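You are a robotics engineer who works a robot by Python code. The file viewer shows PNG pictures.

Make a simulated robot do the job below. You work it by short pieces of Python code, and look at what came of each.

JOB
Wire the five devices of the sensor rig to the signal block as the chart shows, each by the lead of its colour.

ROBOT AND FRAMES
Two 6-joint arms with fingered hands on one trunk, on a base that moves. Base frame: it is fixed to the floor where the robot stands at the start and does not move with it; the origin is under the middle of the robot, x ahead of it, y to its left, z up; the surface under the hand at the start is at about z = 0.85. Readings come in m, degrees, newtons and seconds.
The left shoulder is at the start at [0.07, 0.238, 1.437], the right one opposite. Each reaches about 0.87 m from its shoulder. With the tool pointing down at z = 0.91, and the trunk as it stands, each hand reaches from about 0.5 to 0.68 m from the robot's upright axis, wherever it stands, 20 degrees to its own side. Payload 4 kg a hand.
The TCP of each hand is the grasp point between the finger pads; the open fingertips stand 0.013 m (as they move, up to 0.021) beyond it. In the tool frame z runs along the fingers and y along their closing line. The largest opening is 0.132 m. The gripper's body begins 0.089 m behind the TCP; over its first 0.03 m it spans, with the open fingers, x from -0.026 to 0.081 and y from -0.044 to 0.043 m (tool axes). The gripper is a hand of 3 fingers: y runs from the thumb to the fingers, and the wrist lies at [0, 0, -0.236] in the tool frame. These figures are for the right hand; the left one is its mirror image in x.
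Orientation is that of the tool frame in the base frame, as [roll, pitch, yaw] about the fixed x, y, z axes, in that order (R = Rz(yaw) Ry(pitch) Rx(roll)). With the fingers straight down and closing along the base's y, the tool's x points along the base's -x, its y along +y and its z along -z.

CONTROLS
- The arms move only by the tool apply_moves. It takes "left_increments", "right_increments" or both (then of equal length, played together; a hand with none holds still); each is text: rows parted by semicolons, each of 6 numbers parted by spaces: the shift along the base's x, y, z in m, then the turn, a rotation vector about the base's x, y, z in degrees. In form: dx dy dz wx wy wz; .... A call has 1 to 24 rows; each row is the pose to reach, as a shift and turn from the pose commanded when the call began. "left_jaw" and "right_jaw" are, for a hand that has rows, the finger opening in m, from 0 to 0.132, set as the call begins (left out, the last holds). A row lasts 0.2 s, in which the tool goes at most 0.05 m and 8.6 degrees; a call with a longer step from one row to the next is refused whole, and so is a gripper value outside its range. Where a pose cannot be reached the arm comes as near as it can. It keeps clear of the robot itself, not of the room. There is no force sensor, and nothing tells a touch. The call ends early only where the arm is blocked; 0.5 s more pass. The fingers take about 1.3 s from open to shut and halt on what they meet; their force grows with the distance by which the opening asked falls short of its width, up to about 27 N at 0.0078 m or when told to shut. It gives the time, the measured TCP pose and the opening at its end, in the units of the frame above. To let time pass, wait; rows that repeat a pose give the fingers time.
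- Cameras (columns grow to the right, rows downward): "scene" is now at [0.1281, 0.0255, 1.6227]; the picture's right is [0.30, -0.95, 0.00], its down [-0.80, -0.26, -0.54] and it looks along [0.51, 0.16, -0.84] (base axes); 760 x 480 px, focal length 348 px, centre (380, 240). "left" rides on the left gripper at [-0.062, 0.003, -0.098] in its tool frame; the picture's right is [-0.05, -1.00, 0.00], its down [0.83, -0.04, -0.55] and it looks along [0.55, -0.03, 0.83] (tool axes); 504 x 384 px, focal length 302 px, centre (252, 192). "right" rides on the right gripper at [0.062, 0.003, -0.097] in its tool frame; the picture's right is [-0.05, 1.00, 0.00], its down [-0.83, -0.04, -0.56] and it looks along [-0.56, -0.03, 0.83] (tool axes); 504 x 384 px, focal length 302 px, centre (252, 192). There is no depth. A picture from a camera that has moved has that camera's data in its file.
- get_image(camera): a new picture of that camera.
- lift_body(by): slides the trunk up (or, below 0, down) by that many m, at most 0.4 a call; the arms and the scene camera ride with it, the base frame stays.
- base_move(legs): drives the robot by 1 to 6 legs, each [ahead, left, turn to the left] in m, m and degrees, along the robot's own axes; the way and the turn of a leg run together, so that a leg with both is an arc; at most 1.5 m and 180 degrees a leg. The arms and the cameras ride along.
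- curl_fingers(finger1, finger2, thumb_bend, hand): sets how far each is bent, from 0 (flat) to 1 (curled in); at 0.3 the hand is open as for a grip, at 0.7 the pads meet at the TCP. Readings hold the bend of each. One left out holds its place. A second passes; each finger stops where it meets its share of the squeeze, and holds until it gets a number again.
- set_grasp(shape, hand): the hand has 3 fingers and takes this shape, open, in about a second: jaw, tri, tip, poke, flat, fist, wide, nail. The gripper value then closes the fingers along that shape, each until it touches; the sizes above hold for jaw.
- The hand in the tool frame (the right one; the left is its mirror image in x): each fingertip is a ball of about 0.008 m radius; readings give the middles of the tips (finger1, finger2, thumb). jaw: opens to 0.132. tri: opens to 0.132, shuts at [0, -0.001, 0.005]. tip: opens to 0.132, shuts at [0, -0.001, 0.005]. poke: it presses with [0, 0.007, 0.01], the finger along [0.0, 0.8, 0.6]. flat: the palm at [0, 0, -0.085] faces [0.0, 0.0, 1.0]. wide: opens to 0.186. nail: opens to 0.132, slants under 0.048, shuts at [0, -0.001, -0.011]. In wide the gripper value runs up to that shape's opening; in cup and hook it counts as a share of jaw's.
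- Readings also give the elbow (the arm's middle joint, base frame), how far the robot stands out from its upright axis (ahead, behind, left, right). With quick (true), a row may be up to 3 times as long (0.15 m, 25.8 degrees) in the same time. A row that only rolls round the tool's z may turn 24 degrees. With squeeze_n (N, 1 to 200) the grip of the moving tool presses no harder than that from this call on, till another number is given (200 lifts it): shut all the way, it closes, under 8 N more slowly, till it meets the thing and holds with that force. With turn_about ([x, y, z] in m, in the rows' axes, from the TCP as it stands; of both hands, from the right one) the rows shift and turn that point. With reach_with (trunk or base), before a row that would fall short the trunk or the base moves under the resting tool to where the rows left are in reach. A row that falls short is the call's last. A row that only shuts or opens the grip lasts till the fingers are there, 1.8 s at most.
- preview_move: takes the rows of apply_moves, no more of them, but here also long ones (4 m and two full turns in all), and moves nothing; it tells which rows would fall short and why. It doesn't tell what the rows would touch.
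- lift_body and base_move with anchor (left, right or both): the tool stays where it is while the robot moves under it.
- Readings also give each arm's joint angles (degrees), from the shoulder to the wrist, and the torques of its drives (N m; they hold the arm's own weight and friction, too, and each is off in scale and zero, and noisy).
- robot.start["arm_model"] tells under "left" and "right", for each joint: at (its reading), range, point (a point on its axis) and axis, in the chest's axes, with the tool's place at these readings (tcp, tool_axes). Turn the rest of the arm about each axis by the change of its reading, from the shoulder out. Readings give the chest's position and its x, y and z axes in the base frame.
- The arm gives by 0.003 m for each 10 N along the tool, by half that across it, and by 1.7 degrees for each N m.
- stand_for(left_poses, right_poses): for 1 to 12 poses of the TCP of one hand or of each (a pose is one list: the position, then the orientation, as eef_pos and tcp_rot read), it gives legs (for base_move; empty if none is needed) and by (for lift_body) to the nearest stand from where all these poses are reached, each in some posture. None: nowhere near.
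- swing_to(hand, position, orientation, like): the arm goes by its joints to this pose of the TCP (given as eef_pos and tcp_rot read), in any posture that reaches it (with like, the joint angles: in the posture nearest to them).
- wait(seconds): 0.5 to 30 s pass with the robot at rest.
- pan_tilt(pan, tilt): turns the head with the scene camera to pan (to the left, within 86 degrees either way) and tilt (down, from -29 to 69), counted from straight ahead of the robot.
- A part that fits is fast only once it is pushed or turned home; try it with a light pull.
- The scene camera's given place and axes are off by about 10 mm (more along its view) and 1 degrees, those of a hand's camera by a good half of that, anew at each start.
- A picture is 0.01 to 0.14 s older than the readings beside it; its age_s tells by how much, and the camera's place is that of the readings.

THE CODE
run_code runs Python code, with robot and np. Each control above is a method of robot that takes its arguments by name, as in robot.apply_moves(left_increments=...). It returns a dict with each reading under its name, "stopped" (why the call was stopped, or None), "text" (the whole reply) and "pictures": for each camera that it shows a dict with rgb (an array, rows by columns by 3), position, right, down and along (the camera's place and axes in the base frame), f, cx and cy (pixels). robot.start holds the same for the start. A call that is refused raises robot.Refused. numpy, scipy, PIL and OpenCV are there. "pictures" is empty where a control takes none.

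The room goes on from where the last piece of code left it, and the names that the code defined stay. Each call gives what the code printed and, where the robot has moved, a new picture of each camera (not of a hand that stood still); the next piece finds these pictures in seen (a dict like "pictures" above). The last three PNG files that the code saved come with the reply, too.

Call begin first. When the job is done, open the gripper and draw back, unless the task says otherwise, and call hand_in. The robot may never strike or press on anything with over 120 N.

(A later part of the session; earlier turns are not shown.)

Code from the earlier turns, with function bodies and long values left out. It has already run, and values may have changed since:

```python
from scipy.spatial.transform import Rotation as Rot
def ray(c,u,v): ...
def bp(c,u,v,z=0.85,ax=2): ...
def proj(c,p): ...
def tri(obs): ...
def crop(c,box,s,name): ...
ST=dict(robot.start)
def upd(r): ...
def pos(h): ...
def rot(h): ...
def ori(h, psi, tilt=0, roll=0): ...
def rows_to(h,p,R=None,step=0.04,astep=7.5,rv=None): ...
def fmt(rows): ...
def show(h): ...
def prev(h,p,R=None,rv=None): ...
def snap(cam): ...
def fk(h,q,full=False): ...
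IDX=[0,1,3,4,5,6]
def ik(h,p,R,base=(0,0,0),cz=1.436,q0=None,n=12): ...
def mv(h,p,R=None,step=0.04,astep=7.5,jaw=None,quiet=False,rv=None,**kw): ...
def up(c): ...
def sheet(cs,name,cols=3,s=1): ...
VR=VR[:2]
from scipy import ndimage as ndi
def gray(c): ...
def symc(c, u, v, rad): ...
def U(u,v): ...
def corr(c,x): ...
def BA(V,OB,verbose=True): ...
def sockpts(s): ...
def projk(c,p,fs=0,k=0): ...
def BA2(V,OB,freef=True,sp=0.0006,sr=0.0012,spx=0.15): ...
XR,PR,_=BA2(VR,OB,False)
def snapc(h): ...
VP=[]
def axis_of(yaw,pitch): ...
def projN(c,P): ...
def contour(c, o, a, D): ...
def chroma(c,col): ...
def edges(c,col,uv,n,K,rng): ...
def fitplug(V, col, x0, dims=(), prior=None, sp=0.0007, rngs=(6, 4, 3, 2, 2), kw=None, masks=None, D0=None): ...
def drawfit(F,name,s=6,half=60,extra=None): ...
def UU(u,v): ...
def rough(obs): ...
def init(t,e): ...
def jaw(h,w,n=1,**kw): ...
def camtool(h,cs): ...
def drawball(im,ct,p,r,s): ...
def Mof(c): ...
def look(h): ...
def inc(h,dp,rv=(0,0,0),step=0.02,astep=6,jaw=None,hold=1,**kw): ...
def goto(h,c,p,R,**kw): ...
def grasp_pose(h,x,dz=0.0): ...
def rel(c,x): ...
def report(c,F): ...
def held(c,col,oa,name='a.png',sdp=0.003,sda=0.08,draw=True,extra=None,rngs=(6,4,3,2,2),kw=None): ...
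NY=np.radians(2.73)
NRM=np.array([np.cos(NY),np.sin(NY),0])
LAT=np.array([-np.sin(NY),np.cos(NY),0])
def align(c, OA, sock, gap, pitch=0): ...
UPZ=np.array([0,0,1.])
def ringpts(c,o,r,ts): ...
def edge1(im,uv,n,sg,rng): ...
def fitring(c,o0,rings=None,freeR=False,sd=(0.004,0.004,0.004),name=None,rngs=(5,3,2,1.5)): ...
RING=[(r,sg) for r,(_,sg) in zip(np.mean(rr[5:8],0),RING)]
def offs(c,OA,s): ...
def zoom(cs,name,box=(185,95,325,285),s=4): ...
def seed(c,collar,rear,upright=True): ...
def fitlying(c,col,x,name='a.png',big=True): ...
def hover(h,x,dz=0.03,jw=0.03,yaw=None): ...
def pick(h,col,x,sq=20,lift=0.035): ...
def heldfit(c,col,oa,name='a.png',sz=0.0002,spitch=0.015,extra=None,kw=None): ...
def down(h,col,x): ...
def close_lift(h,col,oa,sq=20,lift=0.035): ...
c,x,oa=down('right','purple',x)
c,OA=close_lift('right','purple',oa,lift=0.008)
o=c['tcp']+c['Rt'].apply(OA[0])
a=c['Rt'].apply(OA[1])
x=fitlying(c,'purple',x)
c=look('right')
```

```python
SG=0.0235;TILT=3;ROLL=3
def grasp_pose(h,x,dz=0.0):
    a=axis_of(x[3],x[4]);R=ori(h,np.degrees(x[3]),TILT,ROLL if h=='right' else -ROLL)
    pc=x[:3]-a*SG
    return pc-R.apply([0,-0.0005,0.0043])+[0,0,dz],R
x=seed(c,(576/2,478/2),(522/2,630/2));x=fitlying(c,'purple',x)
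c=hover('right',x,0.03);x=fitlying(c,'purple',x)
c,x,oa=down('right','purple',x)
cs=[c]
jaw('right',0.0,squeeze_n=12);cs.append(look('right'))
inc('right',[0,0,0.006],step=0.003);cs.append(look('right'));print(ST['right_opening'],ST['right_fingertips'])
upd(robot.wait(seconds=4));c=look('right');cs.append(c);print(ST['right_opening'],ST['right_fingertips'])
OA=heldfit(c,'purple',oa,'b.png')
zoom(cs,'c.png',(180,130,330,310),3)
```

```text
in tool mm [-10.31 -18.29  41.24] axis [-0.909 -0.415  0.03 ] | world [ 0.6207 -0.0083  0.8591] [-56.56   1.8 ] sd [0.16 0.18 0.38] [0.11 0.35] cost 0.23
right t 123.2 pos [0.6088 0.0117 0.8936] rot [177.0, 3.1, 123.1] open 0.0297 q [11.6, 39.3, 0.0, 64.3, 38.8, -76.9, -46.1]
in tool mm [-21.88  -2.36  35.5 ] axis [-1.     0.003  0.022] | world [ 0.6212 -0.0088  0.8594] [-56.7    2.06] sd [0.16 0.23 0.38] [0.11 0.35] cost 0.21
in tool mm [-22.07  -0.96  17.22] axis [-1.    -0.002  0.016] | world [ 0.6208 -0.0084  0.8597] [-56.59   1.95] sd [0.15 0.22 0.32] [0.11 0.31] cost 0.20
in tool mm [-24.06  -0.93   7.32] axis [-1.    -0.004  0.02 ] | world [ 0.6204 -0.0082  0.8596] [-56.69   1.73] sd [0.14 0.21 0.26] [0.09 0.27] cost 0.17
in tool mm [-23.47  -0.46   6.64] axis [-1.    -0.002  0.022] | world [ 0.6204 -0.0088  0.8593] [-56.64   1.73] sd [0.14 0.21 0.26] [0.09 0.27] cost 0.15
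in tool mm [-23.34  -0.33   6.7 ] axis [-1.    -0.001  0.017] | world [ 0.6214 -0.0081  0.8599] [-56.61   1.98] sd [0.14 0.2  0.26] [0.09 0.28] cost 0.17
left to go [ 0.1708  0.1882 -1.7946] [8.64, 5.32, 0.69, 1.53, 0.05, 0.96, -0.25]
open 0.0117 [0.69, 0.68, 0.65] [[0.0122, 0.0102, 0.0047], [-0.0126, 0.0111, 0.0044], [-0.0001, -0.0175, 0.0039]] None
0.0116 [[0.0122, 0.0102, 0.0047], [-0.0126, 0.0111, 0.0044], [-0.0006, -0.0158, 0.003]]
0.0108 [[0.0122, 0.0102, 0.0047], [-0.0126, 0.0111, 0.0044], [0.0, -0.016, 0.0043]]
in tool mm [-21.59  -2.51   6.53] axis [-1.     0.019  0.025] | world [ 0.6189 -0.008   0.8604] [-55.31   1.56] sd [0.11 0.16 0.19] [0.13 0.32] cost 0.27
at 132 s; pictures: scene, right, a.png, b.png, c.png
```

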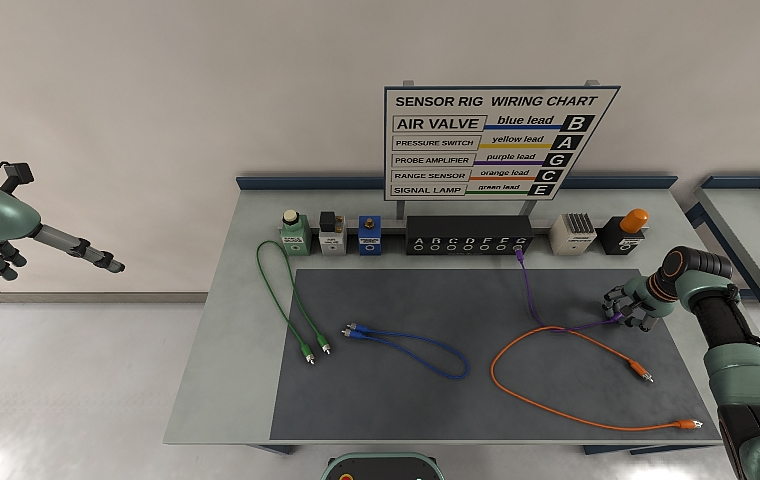

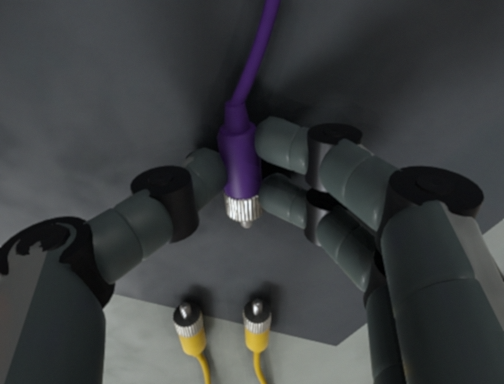

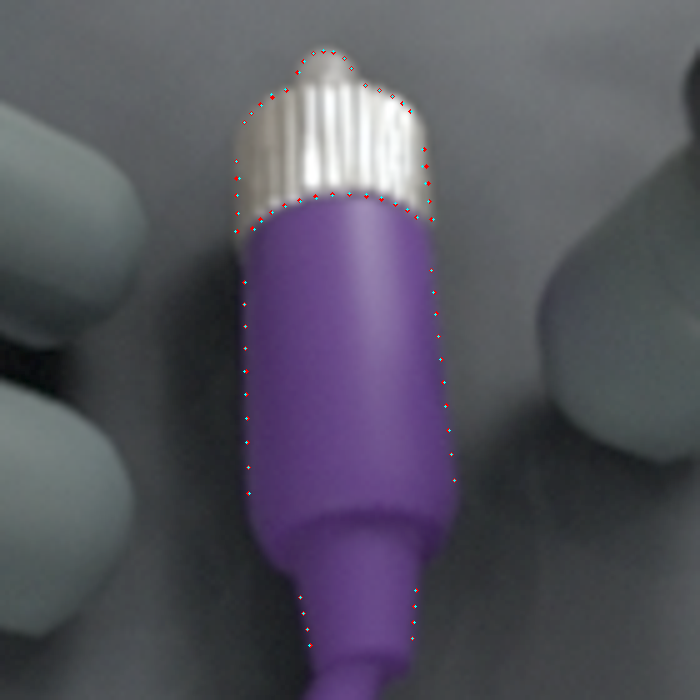

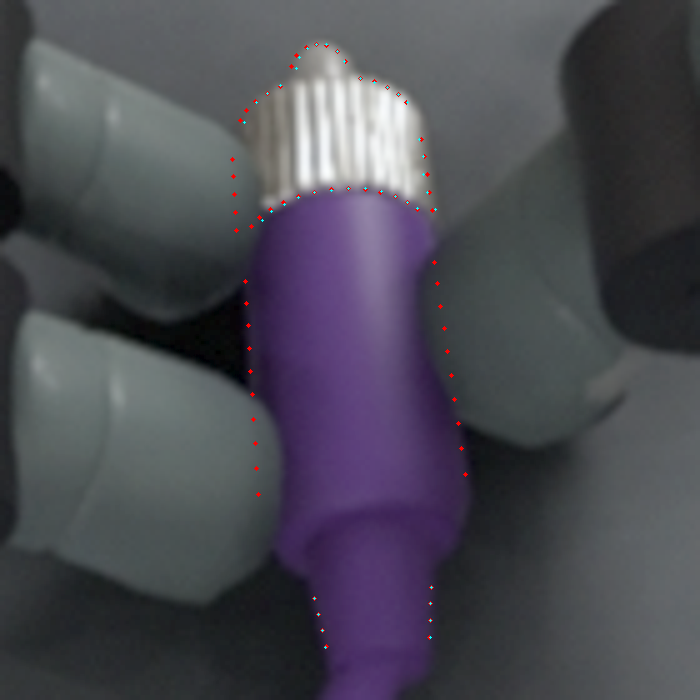

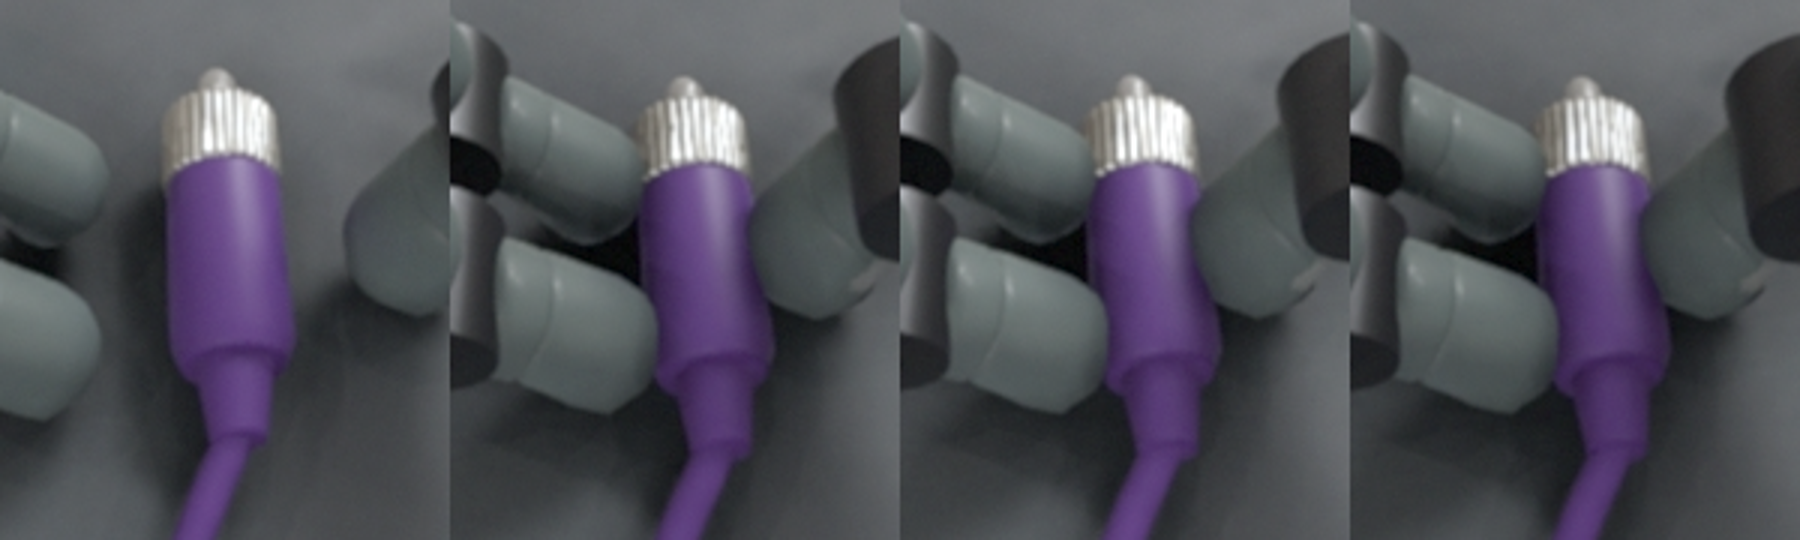

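```python
for k in cs:
    print(k['tcp'],(k['Rt']*cs[0]['Rt'].inv()).as_rotvec(degrees=True))
    o,a=oa;o=k['tcp']+k['Rt'].apply(o);a=k['Rt'].apply(a);xx=np.r_[o,np.arctan2(a[1],a[0]),np.arcsin(a[2])]
    F=fitplug([k],'purple',xx,prior=(xx,np.array([.003,.003,.003,.1,.02])),kw=dict(bs=.4),rngs=(8,6,4,3,2,2));report(k,F)
inc('right',[0,0,0.03],step=0.007);c=look('right');print(ST['right_opening'],ST['right_fingertips'])
OA2=heldfit(c,'purple',OA,'b.png',sz=0.002)
zoom([cs[3],c],'c.png',(180,130,330,310),4)
```

```text
[0.6084 0.0116 0.8654] [0. 0. 0.]
in tool mm [-23.38  -0.34   6.72] axis [-1.    -0.001  0.014] | world [ 0.6214 -0.0082  0.8599] [-56.61   2.14] sd [0.17 0.26 0.33] [0.1  0.33] cost 0.17
[0.6081 0.0106 0.8649] [-0.0333  0.0269  0.0351]
in tool mm [-21.66  -2.8    6.56] axis [-0.999  0.023  0.028] | world [ 0.6181 -0.0091  0.8593] [-55.18   1.43] sd [0.23 0.39 0.48] [0.14 0.39] cost 0.40
[0.6086 0.0117 0.8656] [ 0.36   -0.4424  0.1605]
in tool mm [-21.64  -2.51   6.29] axis [-0.999  0.02   0.025] | world [ 0.6189 -0.0077  0.8603] [-55.22   1.54] sd [0.22 0.36 0.45] [0.13 0.38] cost 0.41
[0.6086 0.0115 0.8659] [ 0.3516 -0.4537  0.1535]
in tool mm [-21.81  -2.54   6.8 ] axis [-1.     0.018  0.023] | world [ 0.619  -0.0082  0.8601] [-55.32   1.62] sd [0.24 0.41 0.51] [0.13 0.38] cost 0.26
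0.0108 [[0.0123, 0.0117, 0.006], [-0.0126, 0.0111, 0.0044], [0.0, -0.016, 0.0043]]
in tool mm [-22.62  -2.74   7.17] axis [-1.     0.009 -0.005] | world [ 0.6195 -0.009   0.8894] [-56.01   3.2 ] sd [0.23 0.38 0.48] [0.13 0.38] cost 0.41
at 134 s; pictures: scene, right, b.png, c.png
```

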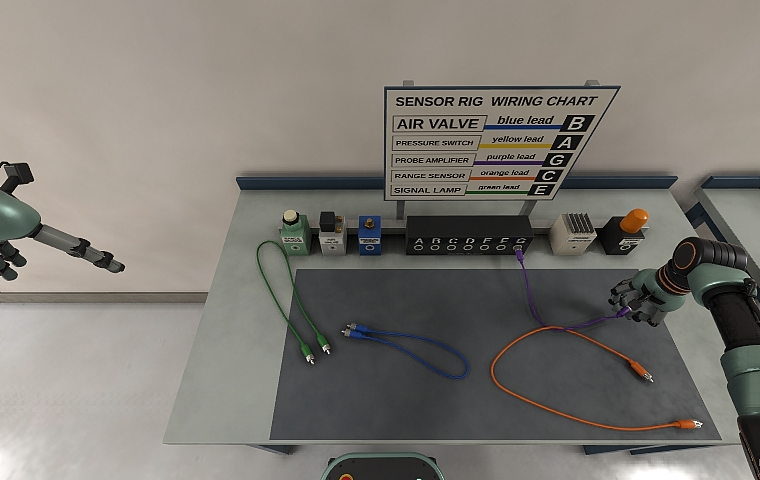

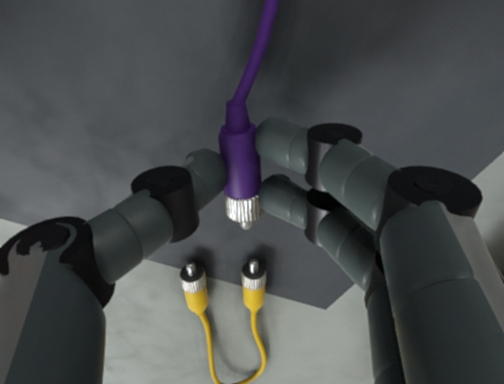

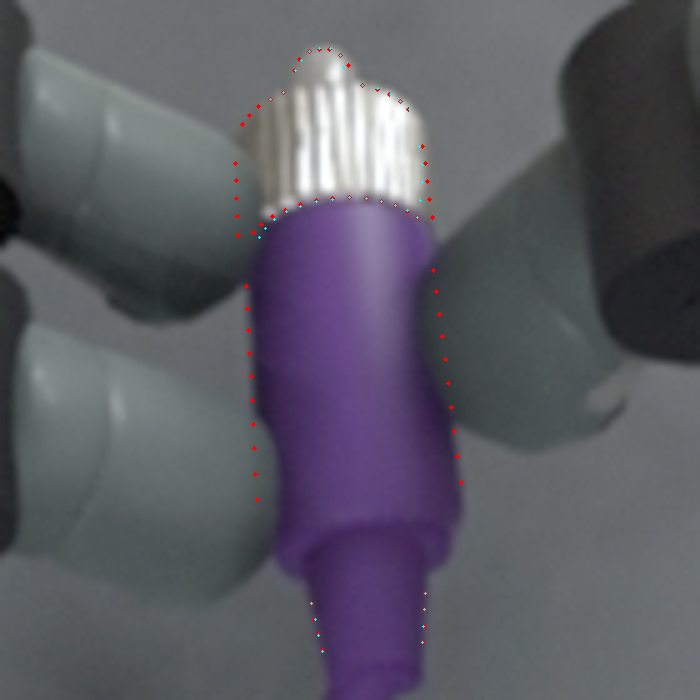

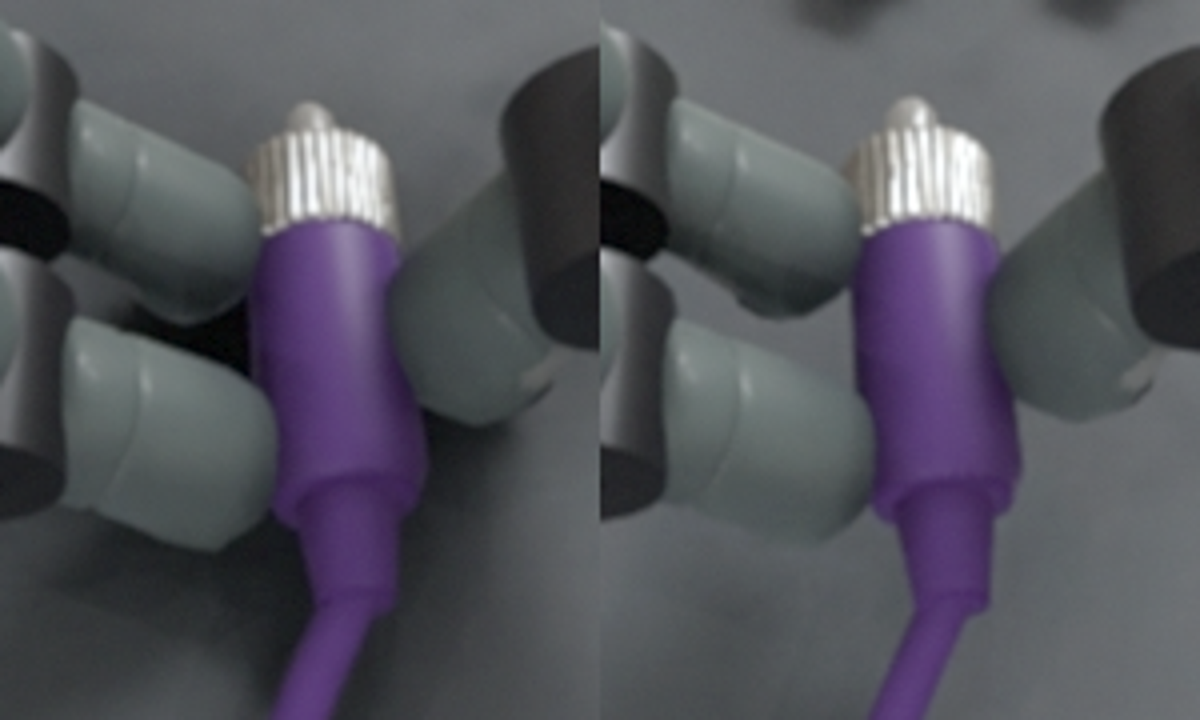

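```python
OA=(np.array([-0.0224,-0.0027,0.0069]),np.array([-1,0.009,0.005]))
r=upd(robot.lift_body(by=-0.05,anchor='right'));show('right')
c=look('right')
p,R=align(c,OA,PR['amp'],0.032)
rv=(R*c['Rt'].inv()).as_rotvec(degrees=True);dp=p-c['tcp'];print(dp,rv)
for k in range(3):
    inc('right',dp/3,rv/3,step=0.012,astep=4);print(ST['right_opening'],ST['right_fingertips'])
    if ST['right_opening']<0.007: break
c=look('right');OA2=heldfit(c,'purple',OA,'a.png',sz=0.0003)
```

```text
right t 135.4 pos [0.6089 0.0105 0.8962] rot [177.0, 2.9, 123.5] open 0.0108 q [9.6, 44.5, 0.0, 73.2, 43.6, -83.2, -42.0]
[0.1121 0.0672 0.004 ] [ 1.2111  2.4107 58.7959]
0.0108 [[0.0114, 0.0099, 0.0061], [-0.0126, 0.0111, 0.0044], [0.0, -0.016, 0.0043]]
0.0106 [[0.0114, 0.0099, 0.0061], [-0.0126, 0.0111, 0.0044], [0.0, -0.016, 0.0043]]
0.0106 [[0.0114, 0.0099, 0.0061], [-0.0126, 0.0111, 0.0044], [0.0, -0.016, 0.0043]]
in tool mm [-22.04  -2.66   6.54] axis [-1.     0.012 -0.005] | world [0.7431 0.077  0.8928] [2.98 0.59] sd [0.22 0.09 0.25] [0.14 0.4 ] cost 0.18
at 141 s; pictures: scene, right, left, a.png
```

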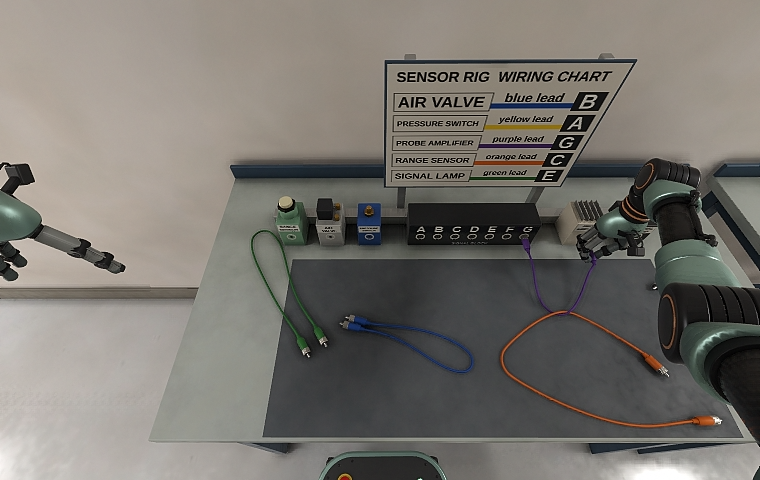

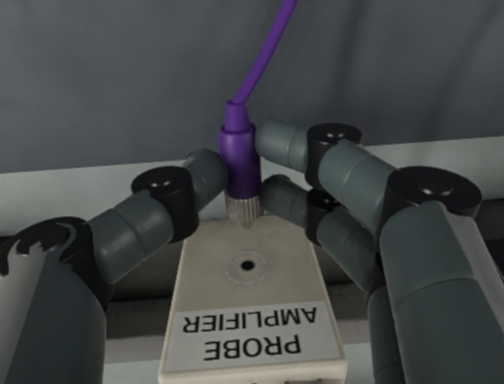

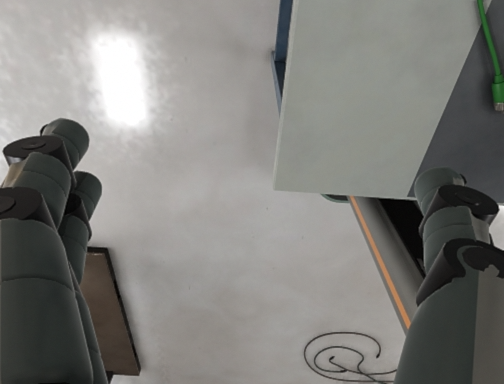

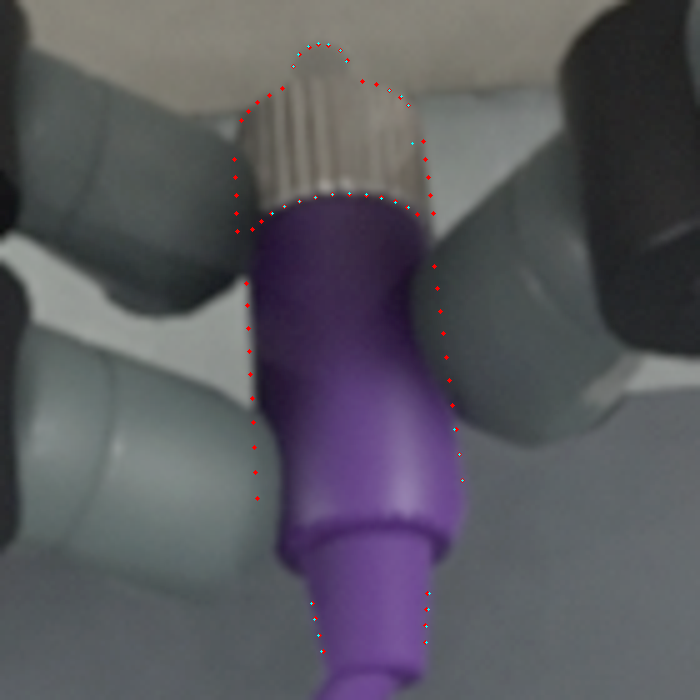

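```python
def hole(c,p,rad=None):
    uv=proj(c,p)-.5;d=np.linalg.norm(p-c['position']);rad=rad or max(4,0.006*302/d)
    g=ndi.gaussian_filter(gray(c),1.0);u,v=int(round(uv[0])),int(round(uv[1]));w=5
    sub=g[v-w:v+w+1,u-w:u+w+1];j,i=np.unravel_index(sub.argmin(),sub.shape)
    return symc(c,u-w+i,v-w+j,rad)
views=[corr(VR[0],XR),corr(VR[5],XR),VP[6],VP[7],VP[8],VP[10],c]
ob=[(k,*hole(k,PR['amp'])) for k in views]
pa,res=tri(ob);print(pa,res,(pa-PR['G'])@NRM,(pa-PR['G'])@LAT)
ob=[(k,*hole(k,np.array([0.775,-0.056,0.892]),4)) for k in (VP[6],VP[8])];print(tri(ob))
x,sd,co=fitring(c,pa,[(RING[2][0],1)],sd=(.0005,.003,.0005),name='a.png');print(x,sd*1e3,co);s=x[:3]
offs(c,OA2,s)
```

```text
[0.7752 0.0778 0.8934] [array([-0.1,  1.2]), array([ 0.2, -0.5]), array([0.7, 0.1]), array([-0.7, -0.8]), array([-0.2,  0.8]), array([-0.4, -0.3]), array([ 0.9, -1.6])] -0.001603061987420236 -0.14298976722311155
(array([ 0.7739, -0.0633,  0.8853]), [array([-1.4,  0.5]), array([ 1.4, -0.4])])
[0.7756 0.0774 0.894  0.0028 0.5135] [0.3687 0.0292 0.3356] 0.15234591181659232
gap collar 32.46  hole is left -1.27 up 1.13 of pin; yaw err 0.3 pitch 0.6
at 141 s; pictures: a.png
```

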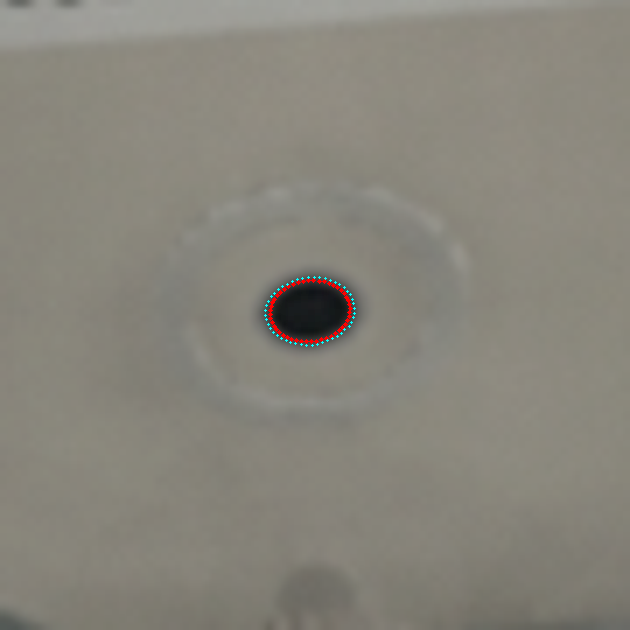

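```python
OA=OA2
def approach(h,c,OA,s,gap,rings=None,sd=(.001,.003,.001),ref=None,n=3):
    goto(h,c,*align(c,OA,s,gap),step=0.006)
    for k in range(n):
        c=look(h);x,_,co=fitring(c,s if ref is None else ref,rings,sd=sd,name='b.png');s=x[:3];print(s,round(co,2),end=' ');e=offs(c,OA,s)
        if k==n-1 or (abs(e[1])<0.0004 and abs(e[2])<0.0005): break
        inc(h,LAT*e[1]+UPZ*e[2],hold=2)
    return c,s,e
HOLE=[(0.00305,1)]
c,s,e=approach('right',c,OA,s,0.0135,HOLE,(.0005,.003,.0005),ref=pa)
cs=[c];T0=np.array(ST['right_joint torques'])
inc('right',NRM*(e[0]-0.0065)+LAT*e[1]+UPZ*e[2],step=0.0015)
c=look('right');cs.append(c);print(np.array(ST['right_joint torques'])-T0,ST['right_opening']);offs(c,OA,pa)
zoom(cs,'a.png')
```

```text
[0.7755 0.078  0.8937] 0.09 gap collar 13.05  hole is left 0.01 up 0.51 of pin; yaw err -0.2 pitch 0.1
[0.7756 0.0783 0.8938] 0.06 gap collar 14.52  hole is left -0.47 up -0.97 of pin; yaw err -0.3 pitch -0.1
[0.7754 0.0775 0.8937] 0.09 gap collar 14.44  hole is left 0.25 up 0.60 of pin; yaw err -0.2 pitch 0.0
!! None ['right hand out of reach, approached as far as the arm can: row 4 (row 4: the arm is stretched; short by 0.003 m and 0.0 degrees)']
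[-0.24  0.67 -0.14  0.18  0.14 -0.04  0.  ] 0.0107
gap collar 11.52  hole is left -1.27 up -1.41 of pin; yaw err 0.2 pitch 0.0
at 145 s; pictures: scene, right, b.png, a.png
```

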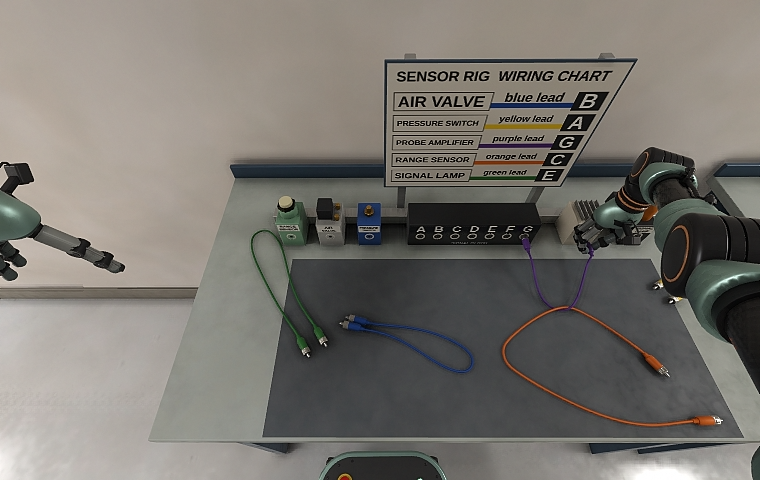

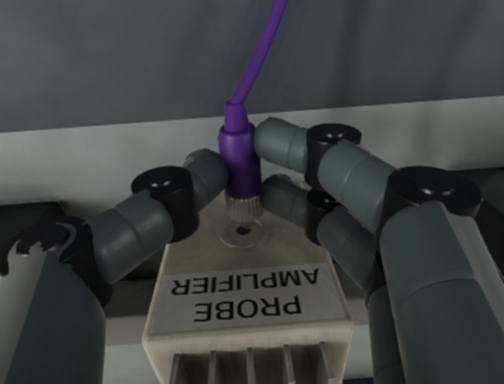

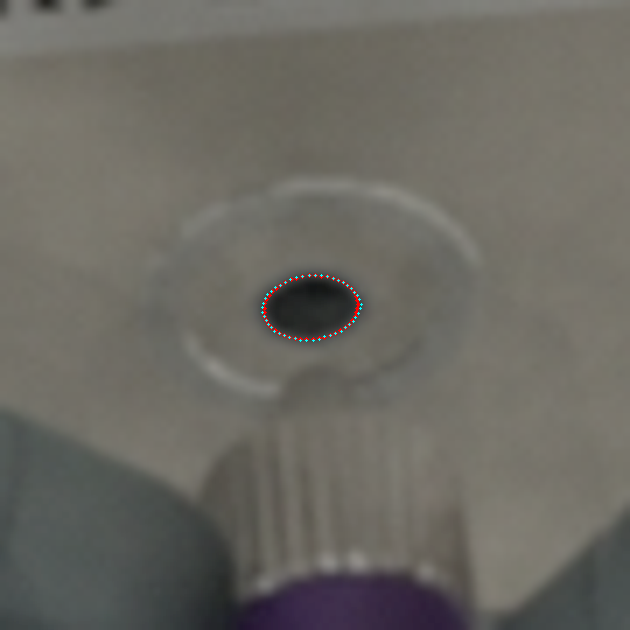

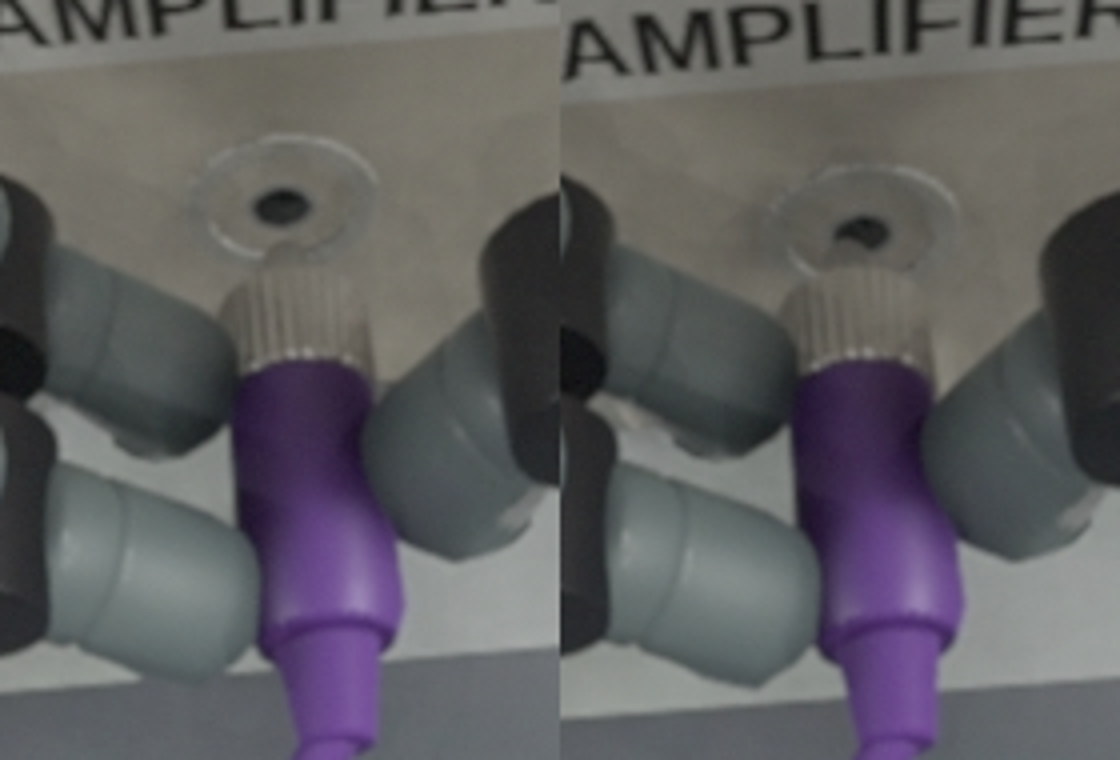

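```python
inc('right',-NRM*0.02,step=0.007)
r=upd(robot.base_move(legs=[[0.03,-0.11,0]],anchor='right'));print(r['stopped'],ST['robot x, y, heading']);show('right')
c=look('right');OA=heldfit(c,'purple',OA,'a.png',sz=0.0002)
x,sd,co=fitring(c,pa,HOLE,sd=(.0005,.003,.0005));s=x[:3];print(s);offs(c,OA,s)
c,s,e=approach('right',c,OA,s,0.0135,HOLE,(.0005,.003,.0005),ref=pa)
```

```text
None [0.1575, 0.4277, 3.5]
right t 149.1 pos [0.7216 0.0792 0.8994] rot [176.8, -0.4, -177.7] open 0.0107 q [26.5, 19.5, 0.0, 69.0, 20.6, -97.1, -95.6]
in tool mm [-21.79  -2.33   6.49] axis [-1.     0.029  0.006] | world [0.7434 0.0782 0.8927] [ 3.98 -0.69] sd [0.16 0.09 0.18] [0.14 0.38] cost 0.07
[0.7752 0.0769 0.8934]
gap collar 31.60  hole is left -3.02 up 0.79 of pin; yaw err 1.2 pitch -0.7
[0.7753 0.078  0.8936] 0.08 gap collar 13.93  hole is left -0.17 up -0.57 of pin; yaw err -0.0 pitch 0.3
[0.7755 0.078  0.8937] 0.05 gap collar 13.83  hole is left -0.45 up 0.39 of pin; yaw err 0.0 pitch 0.3
[0.7755 0.078  0.8937] 0.09 gap collar 13.76  hole is left 0.00 up 0.28 of pin; yaw err 0.0 pitch 0.3
at 152 s; pictures: scene, left, a.png, b.png
```

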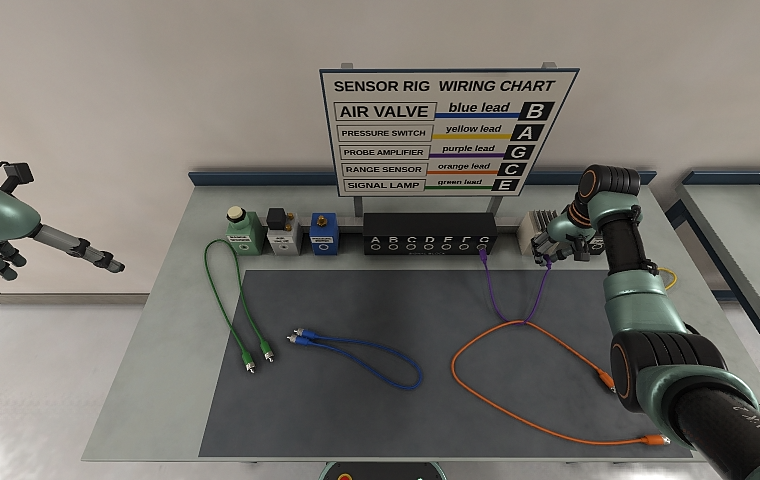

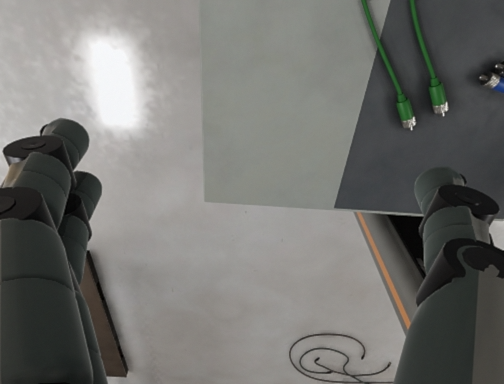

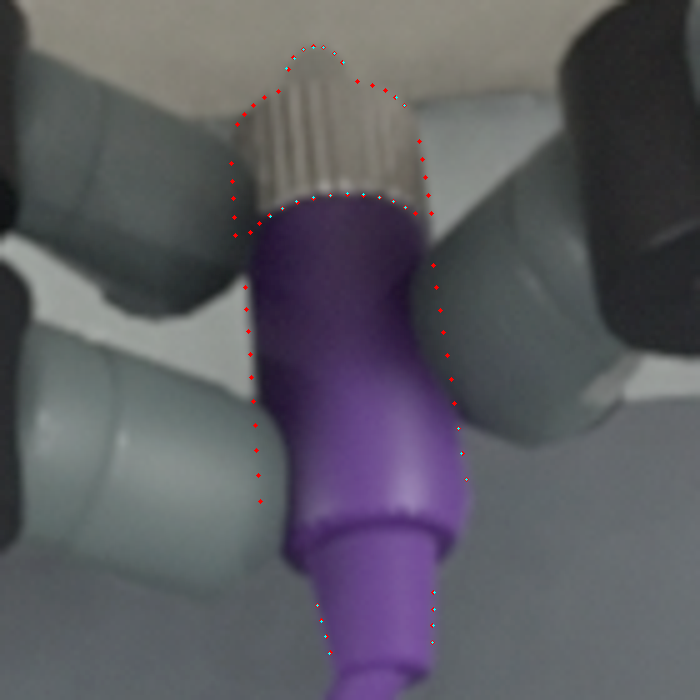

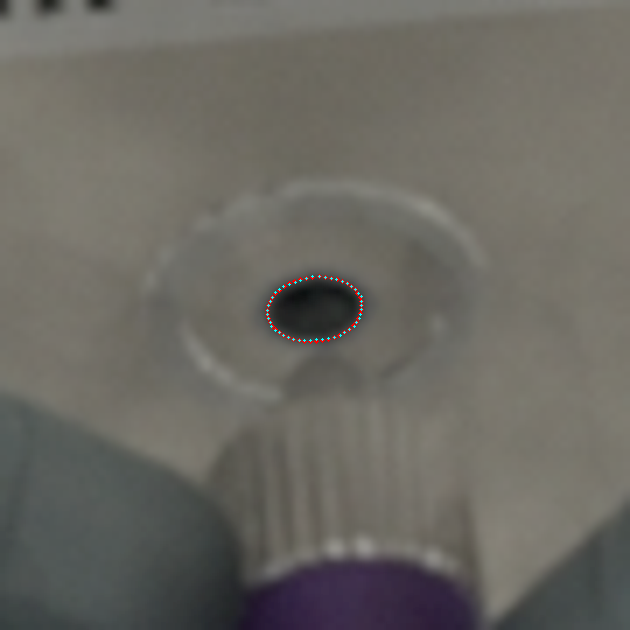

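```python
def force(h,T0):
    # push along NRM estimated from joint torques (least squares over the arm's joints)
    q=np.array(ST[h+'_joint angles'],float);P,T=fk(h,q);J=np.zeros((3,7))
    for i in IDX:
        q2=q.copy();q2[i]+=0.1;J[:,i]=(fk(h,q2)[0]-P)/np.radians(0.1)
    J=np.array(ST['chest axes']).T@J if False else Rot.from_euler('z',ST['robot x, y, heading'][2],degrees=True).as_matrix()@J
    w=np.array([1/.4,1/.4,0,1/.2,1/.12,1/.06,0])
    F=np.linalg.lstsq(J.T*w[:,None],(np.array(ST[h+'_joint torques'])-T0)*w,rcond=None)[0]
    return np.round([F@NRM,F@LAT,F[2]],1)
def pushstep(h,d,s,OA,T0,cs,**kw):
    inc(h,NRM*d,step=0.0015,**kw);c=look(h);cs.append(c);print('F',force(h,T0),'open',ST[h+'_opening'],end=' ');return offs(c,OA,s)
cs=[c];T0=np.array(ST['right_joint torques'])
pushstep('right',e[0]-0.006,s,OA,T0,cs)
pushstep('right',0.004,s,OA,T0,cs,jaw=0,squeeze_n=18)
zoom(cs,'a.png',s=3)
```

```text
F [ 1.9 -0.3 -0.2] open 0.0104 gap collar 6.40  hole is left 1.17 up 0.69 of pin; yaw err -0.1 pitch 0.1
F [ 5.3 -0.9 -0.9] open 0.0096 gap collar 3.72  hole is left 1.53 up 0.30 of pin; yaw err -0.1 pitch 0.0
at 155 s; pictures: scene, right, a.png
```

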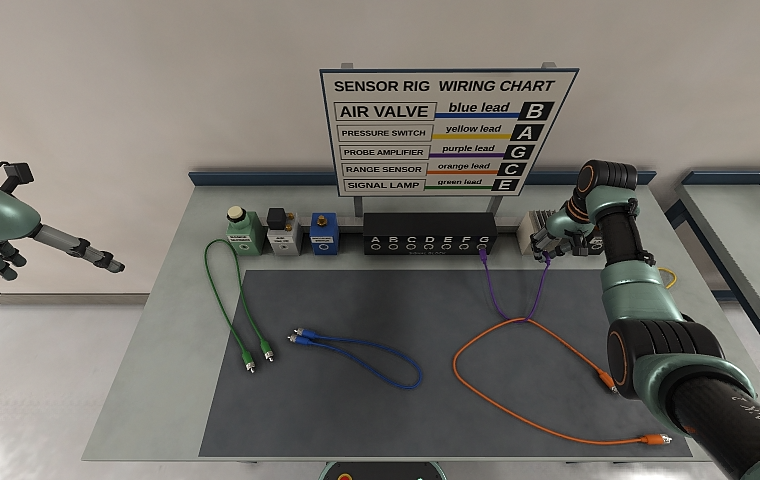

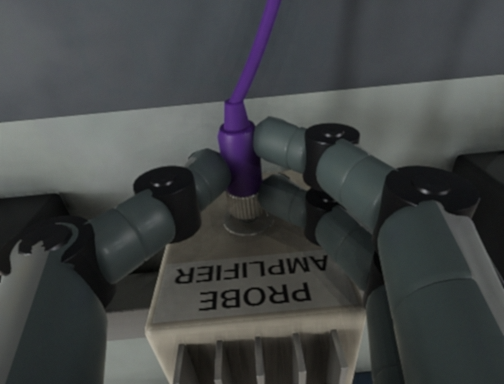

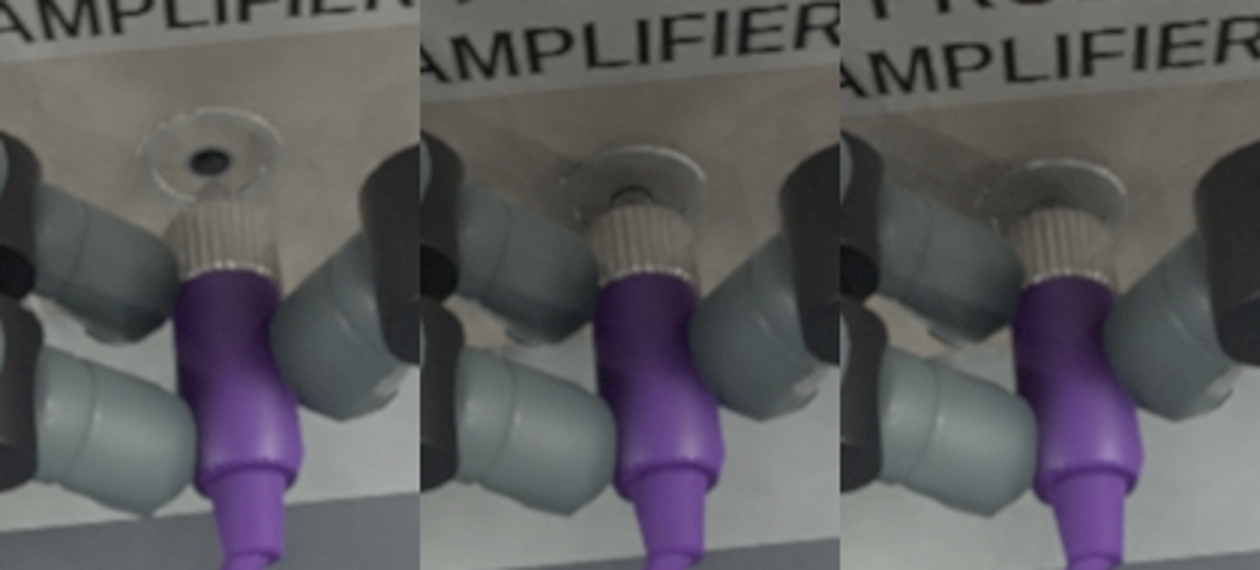

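```python
cs=[]
for k in range(3): pushstep('right',0.003,s,OA,T0,cs)
zoom(cs,'a.png',s=3)
```

```text
F [ 7.4 -0.1 -0.7] open 0.0096 gap collar 3.57  hole is left 1.27 up 0.59 of pin; yaw err -0.1 pitch -0.2
F [11.4 -0.3 -2. ] open 0.0096 gap collar 1.25  hole is left 0.80 up 0.71 of pin; yaw err 0.0 pitch -0.4
F [ 9.2 -0.1 -3.9] open 0.0069 gap collar -3.43  hole is left 0.71 up -1.49 of pin; yaw err 0.2 pitch -0.0
at 158 s; pictures: scene, right, a.png
```

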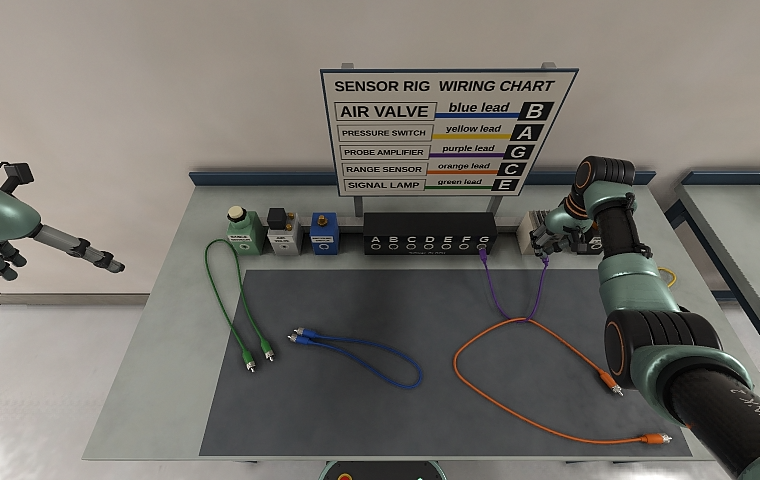

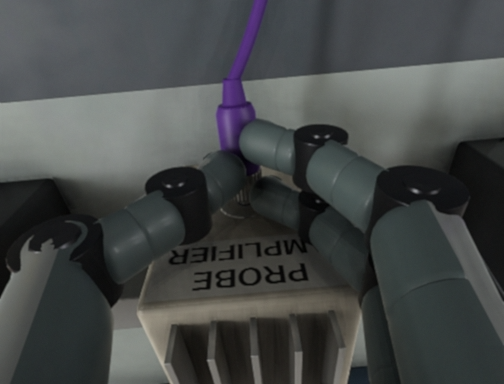

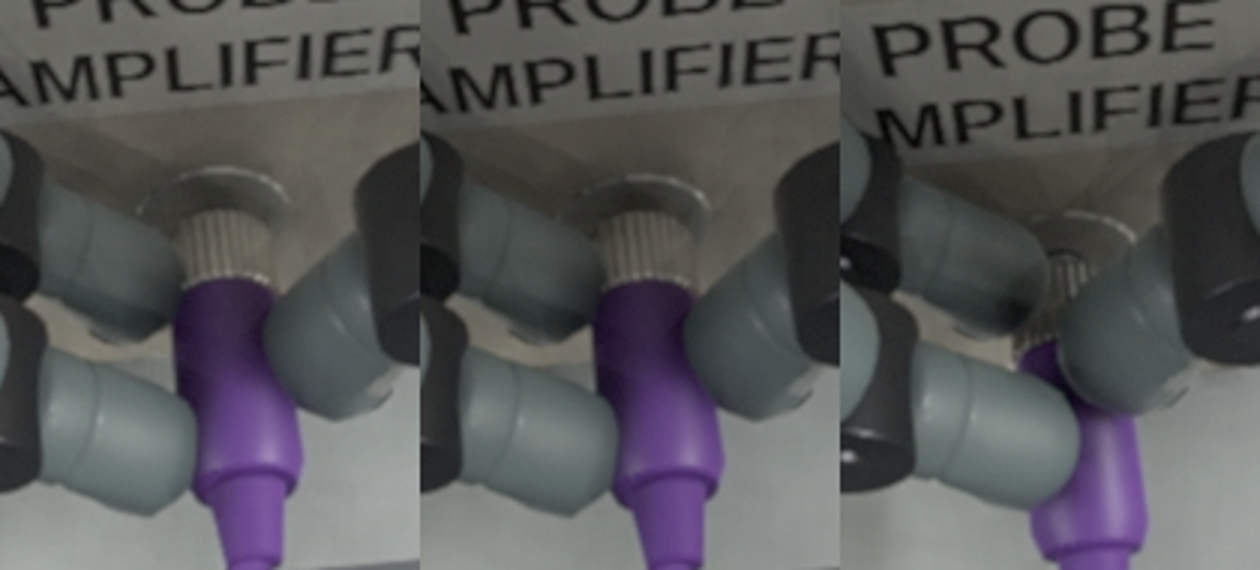

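```python
inc('right',-NRM*0.004+UPZ*0.002,step=0.002,jaw=0.03,hold=4)
inc('right',-NRM*0.006,step=0.003)
c=look('right');print(force('right',T0),ST['right_opening']);offs(c,OA,s)
x=np.r_[s-NRM*0.005,NY,0]
F=fitplug([c],'purple',x,prior=(x,np.array([.004,.002,.002,.1,.1])),rngs=(10,7,4,3,2,2),kw=dict(pin=0));report(c,F);drawfit(F,'a.png',5,70,[s])
print((s-F['x'][:3])@NRM)
```

```text
[ 0.1  0.  -1. ] 0.0296
gap collar 2.65  hole is left 0.94 up -1.90 of pin; yaw err 0.0 pitch 0.2
in tool mm [-23.32  -1.9   12.13] axis [-0.992  0.049 -0.116] | world [0.7745 0.0777 0.89  ] [3.54 7.23] sd [0.28 0.09 0.37] [0.16 0.73] cost 0.20
0.0010580507830707726
at 162 s; pictures: scene, right, a.png
```

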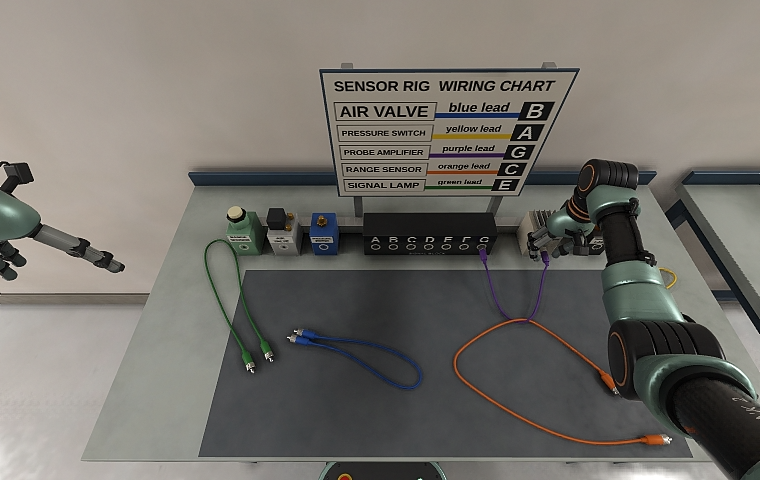

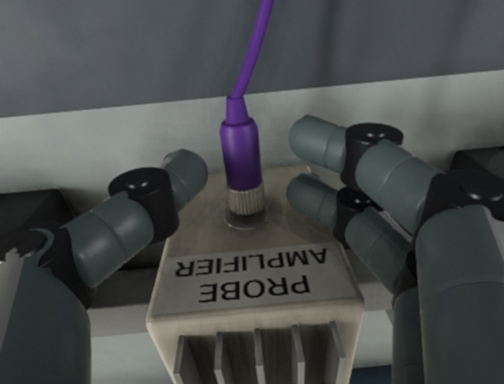

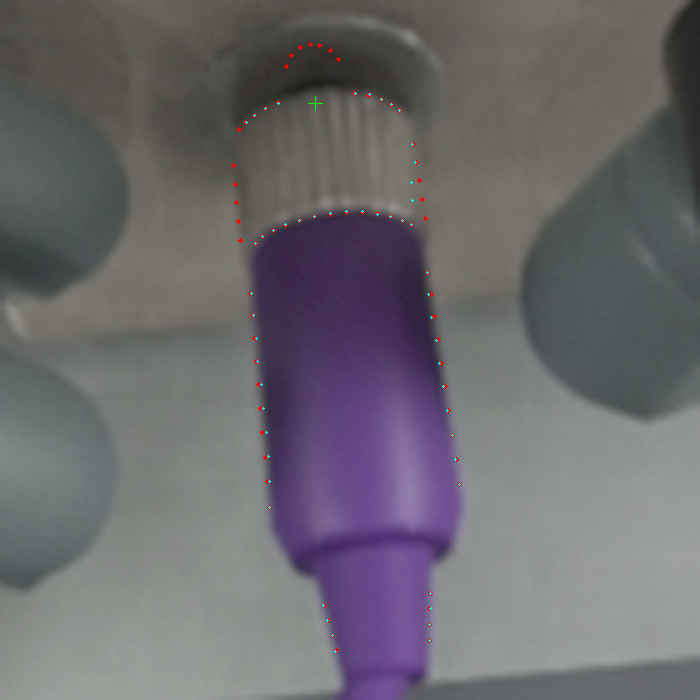

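```python
x=np.r_[s-NRM*0.0045-UPZ*0.0005,NY,np.radians(4)]
F=fitplug([c],'purple',x,prior=(x,np.array([.004,.002,.0002,.1,.1])),rngs=(7,4,3,2,2),kw=dict(pin=0));report(c,F);xp=F['x'];print((s-xp[:3])@NRM)
def regrasp_pose(h,x,sg=0.025,zt=0.0042):
    a=axis_of(x[3],x[4]);R=ori(h,np.degrees(x[3]),np.degrees(x[4])+0.5,1.5 if h=='right' else -1.5)
    return x[:3]-a*sg-R.apply([0,-0.0005,zt]),R
p,R=regrasp_pose('right',xp);print(p-c['tcp'])
goto('right',c,p,R,step=0.004)
c=look('right');F=fitplug([c],'purple',xp,prior=(xp,np.array([.002,.002,.0005,.1,.05])),rngs=(7,4,3,2,2),kw=dict(pin=0));report(c,F);drawfit(F,'a.png',5,70,[s])
```

```text
in tool mm [-21.66  -1.33   9.28] axis [-0.986  0.062 -0.155] | world [0.7728 0.0781 0.8929] [4.2  9.49] sd [0.2  0.11 0.19] [0.2  0.98] cost 0.58
0.0027293938340562677
[-0.0036 -0.0019 -0.0092]
in tool mm [-25.68  -0.87   6.4 ] axis [-0.999 -0.017  0.042] | world [0.7733 0.078  0.8905] [3.36 7.51] sd [0.31 0.06 0.24] [0.11 0.55] cost 0.42
at 163 s; pictures: scene, right, a.png
```

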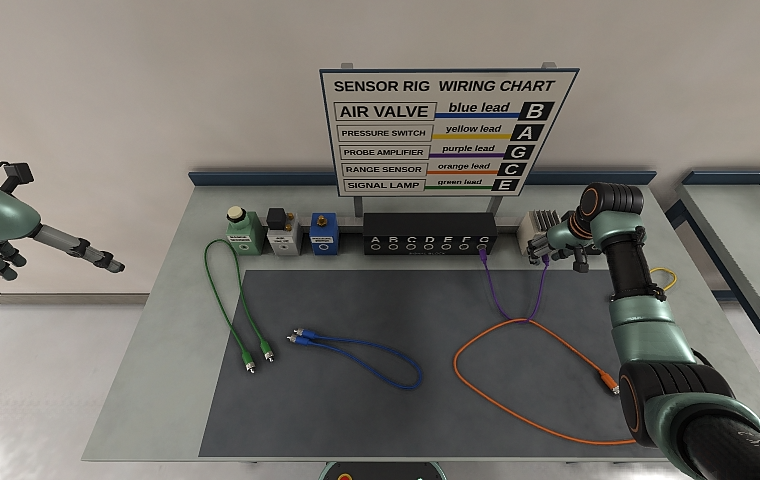

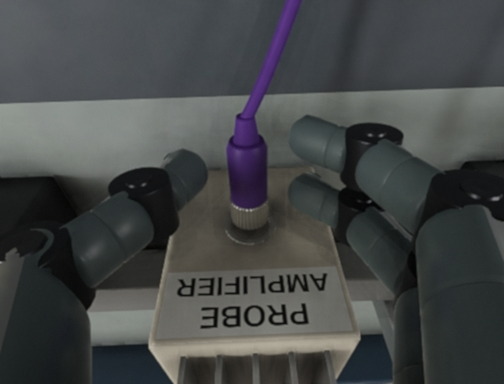

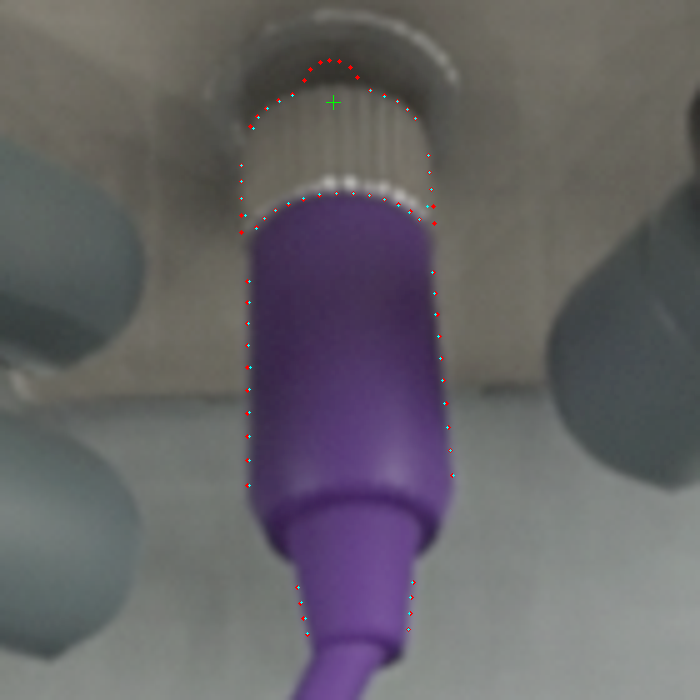

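```python
cs=[c]
inc('right',-NRM*0.001)
jaw('right',0.0,squeeze_n=24);c=look('right');cs.append(c)
T0=np.array(ST['right_joint torques'])
piv=(s-c['tcp']).tolist()
inc('right',[0,0,0],LAT*7.0,astep=2,turn_about=piv)
c=look('right');cs.append(c);print(force('right',T0),ST['right_opening'],ST['right_tcp_rot'])
OA=(np.array([-0.0248,-0.0005,0.004]),np.array([-1,-0.03,0.02]));offs(c,OA,s)
zoom(cs,'a.png',s=3)
```

```text
open 0.0109 [0.67, 0.67, 0.67] [[0.0121, 0.0127, 0.0048], [-0.0127, 0.0125, 0.0047], [0.0003, -0.0128, 0.0035]] None
[-1.7  0.2  1.9] 0.0109 [178.3, 3.0, -175.8]
gap collar 4.26  hole is left -0.44 up -0.20 of pin; yaw err -0.2 pitch 2.1
at 166 s; pictures: scene, right, a.png
```

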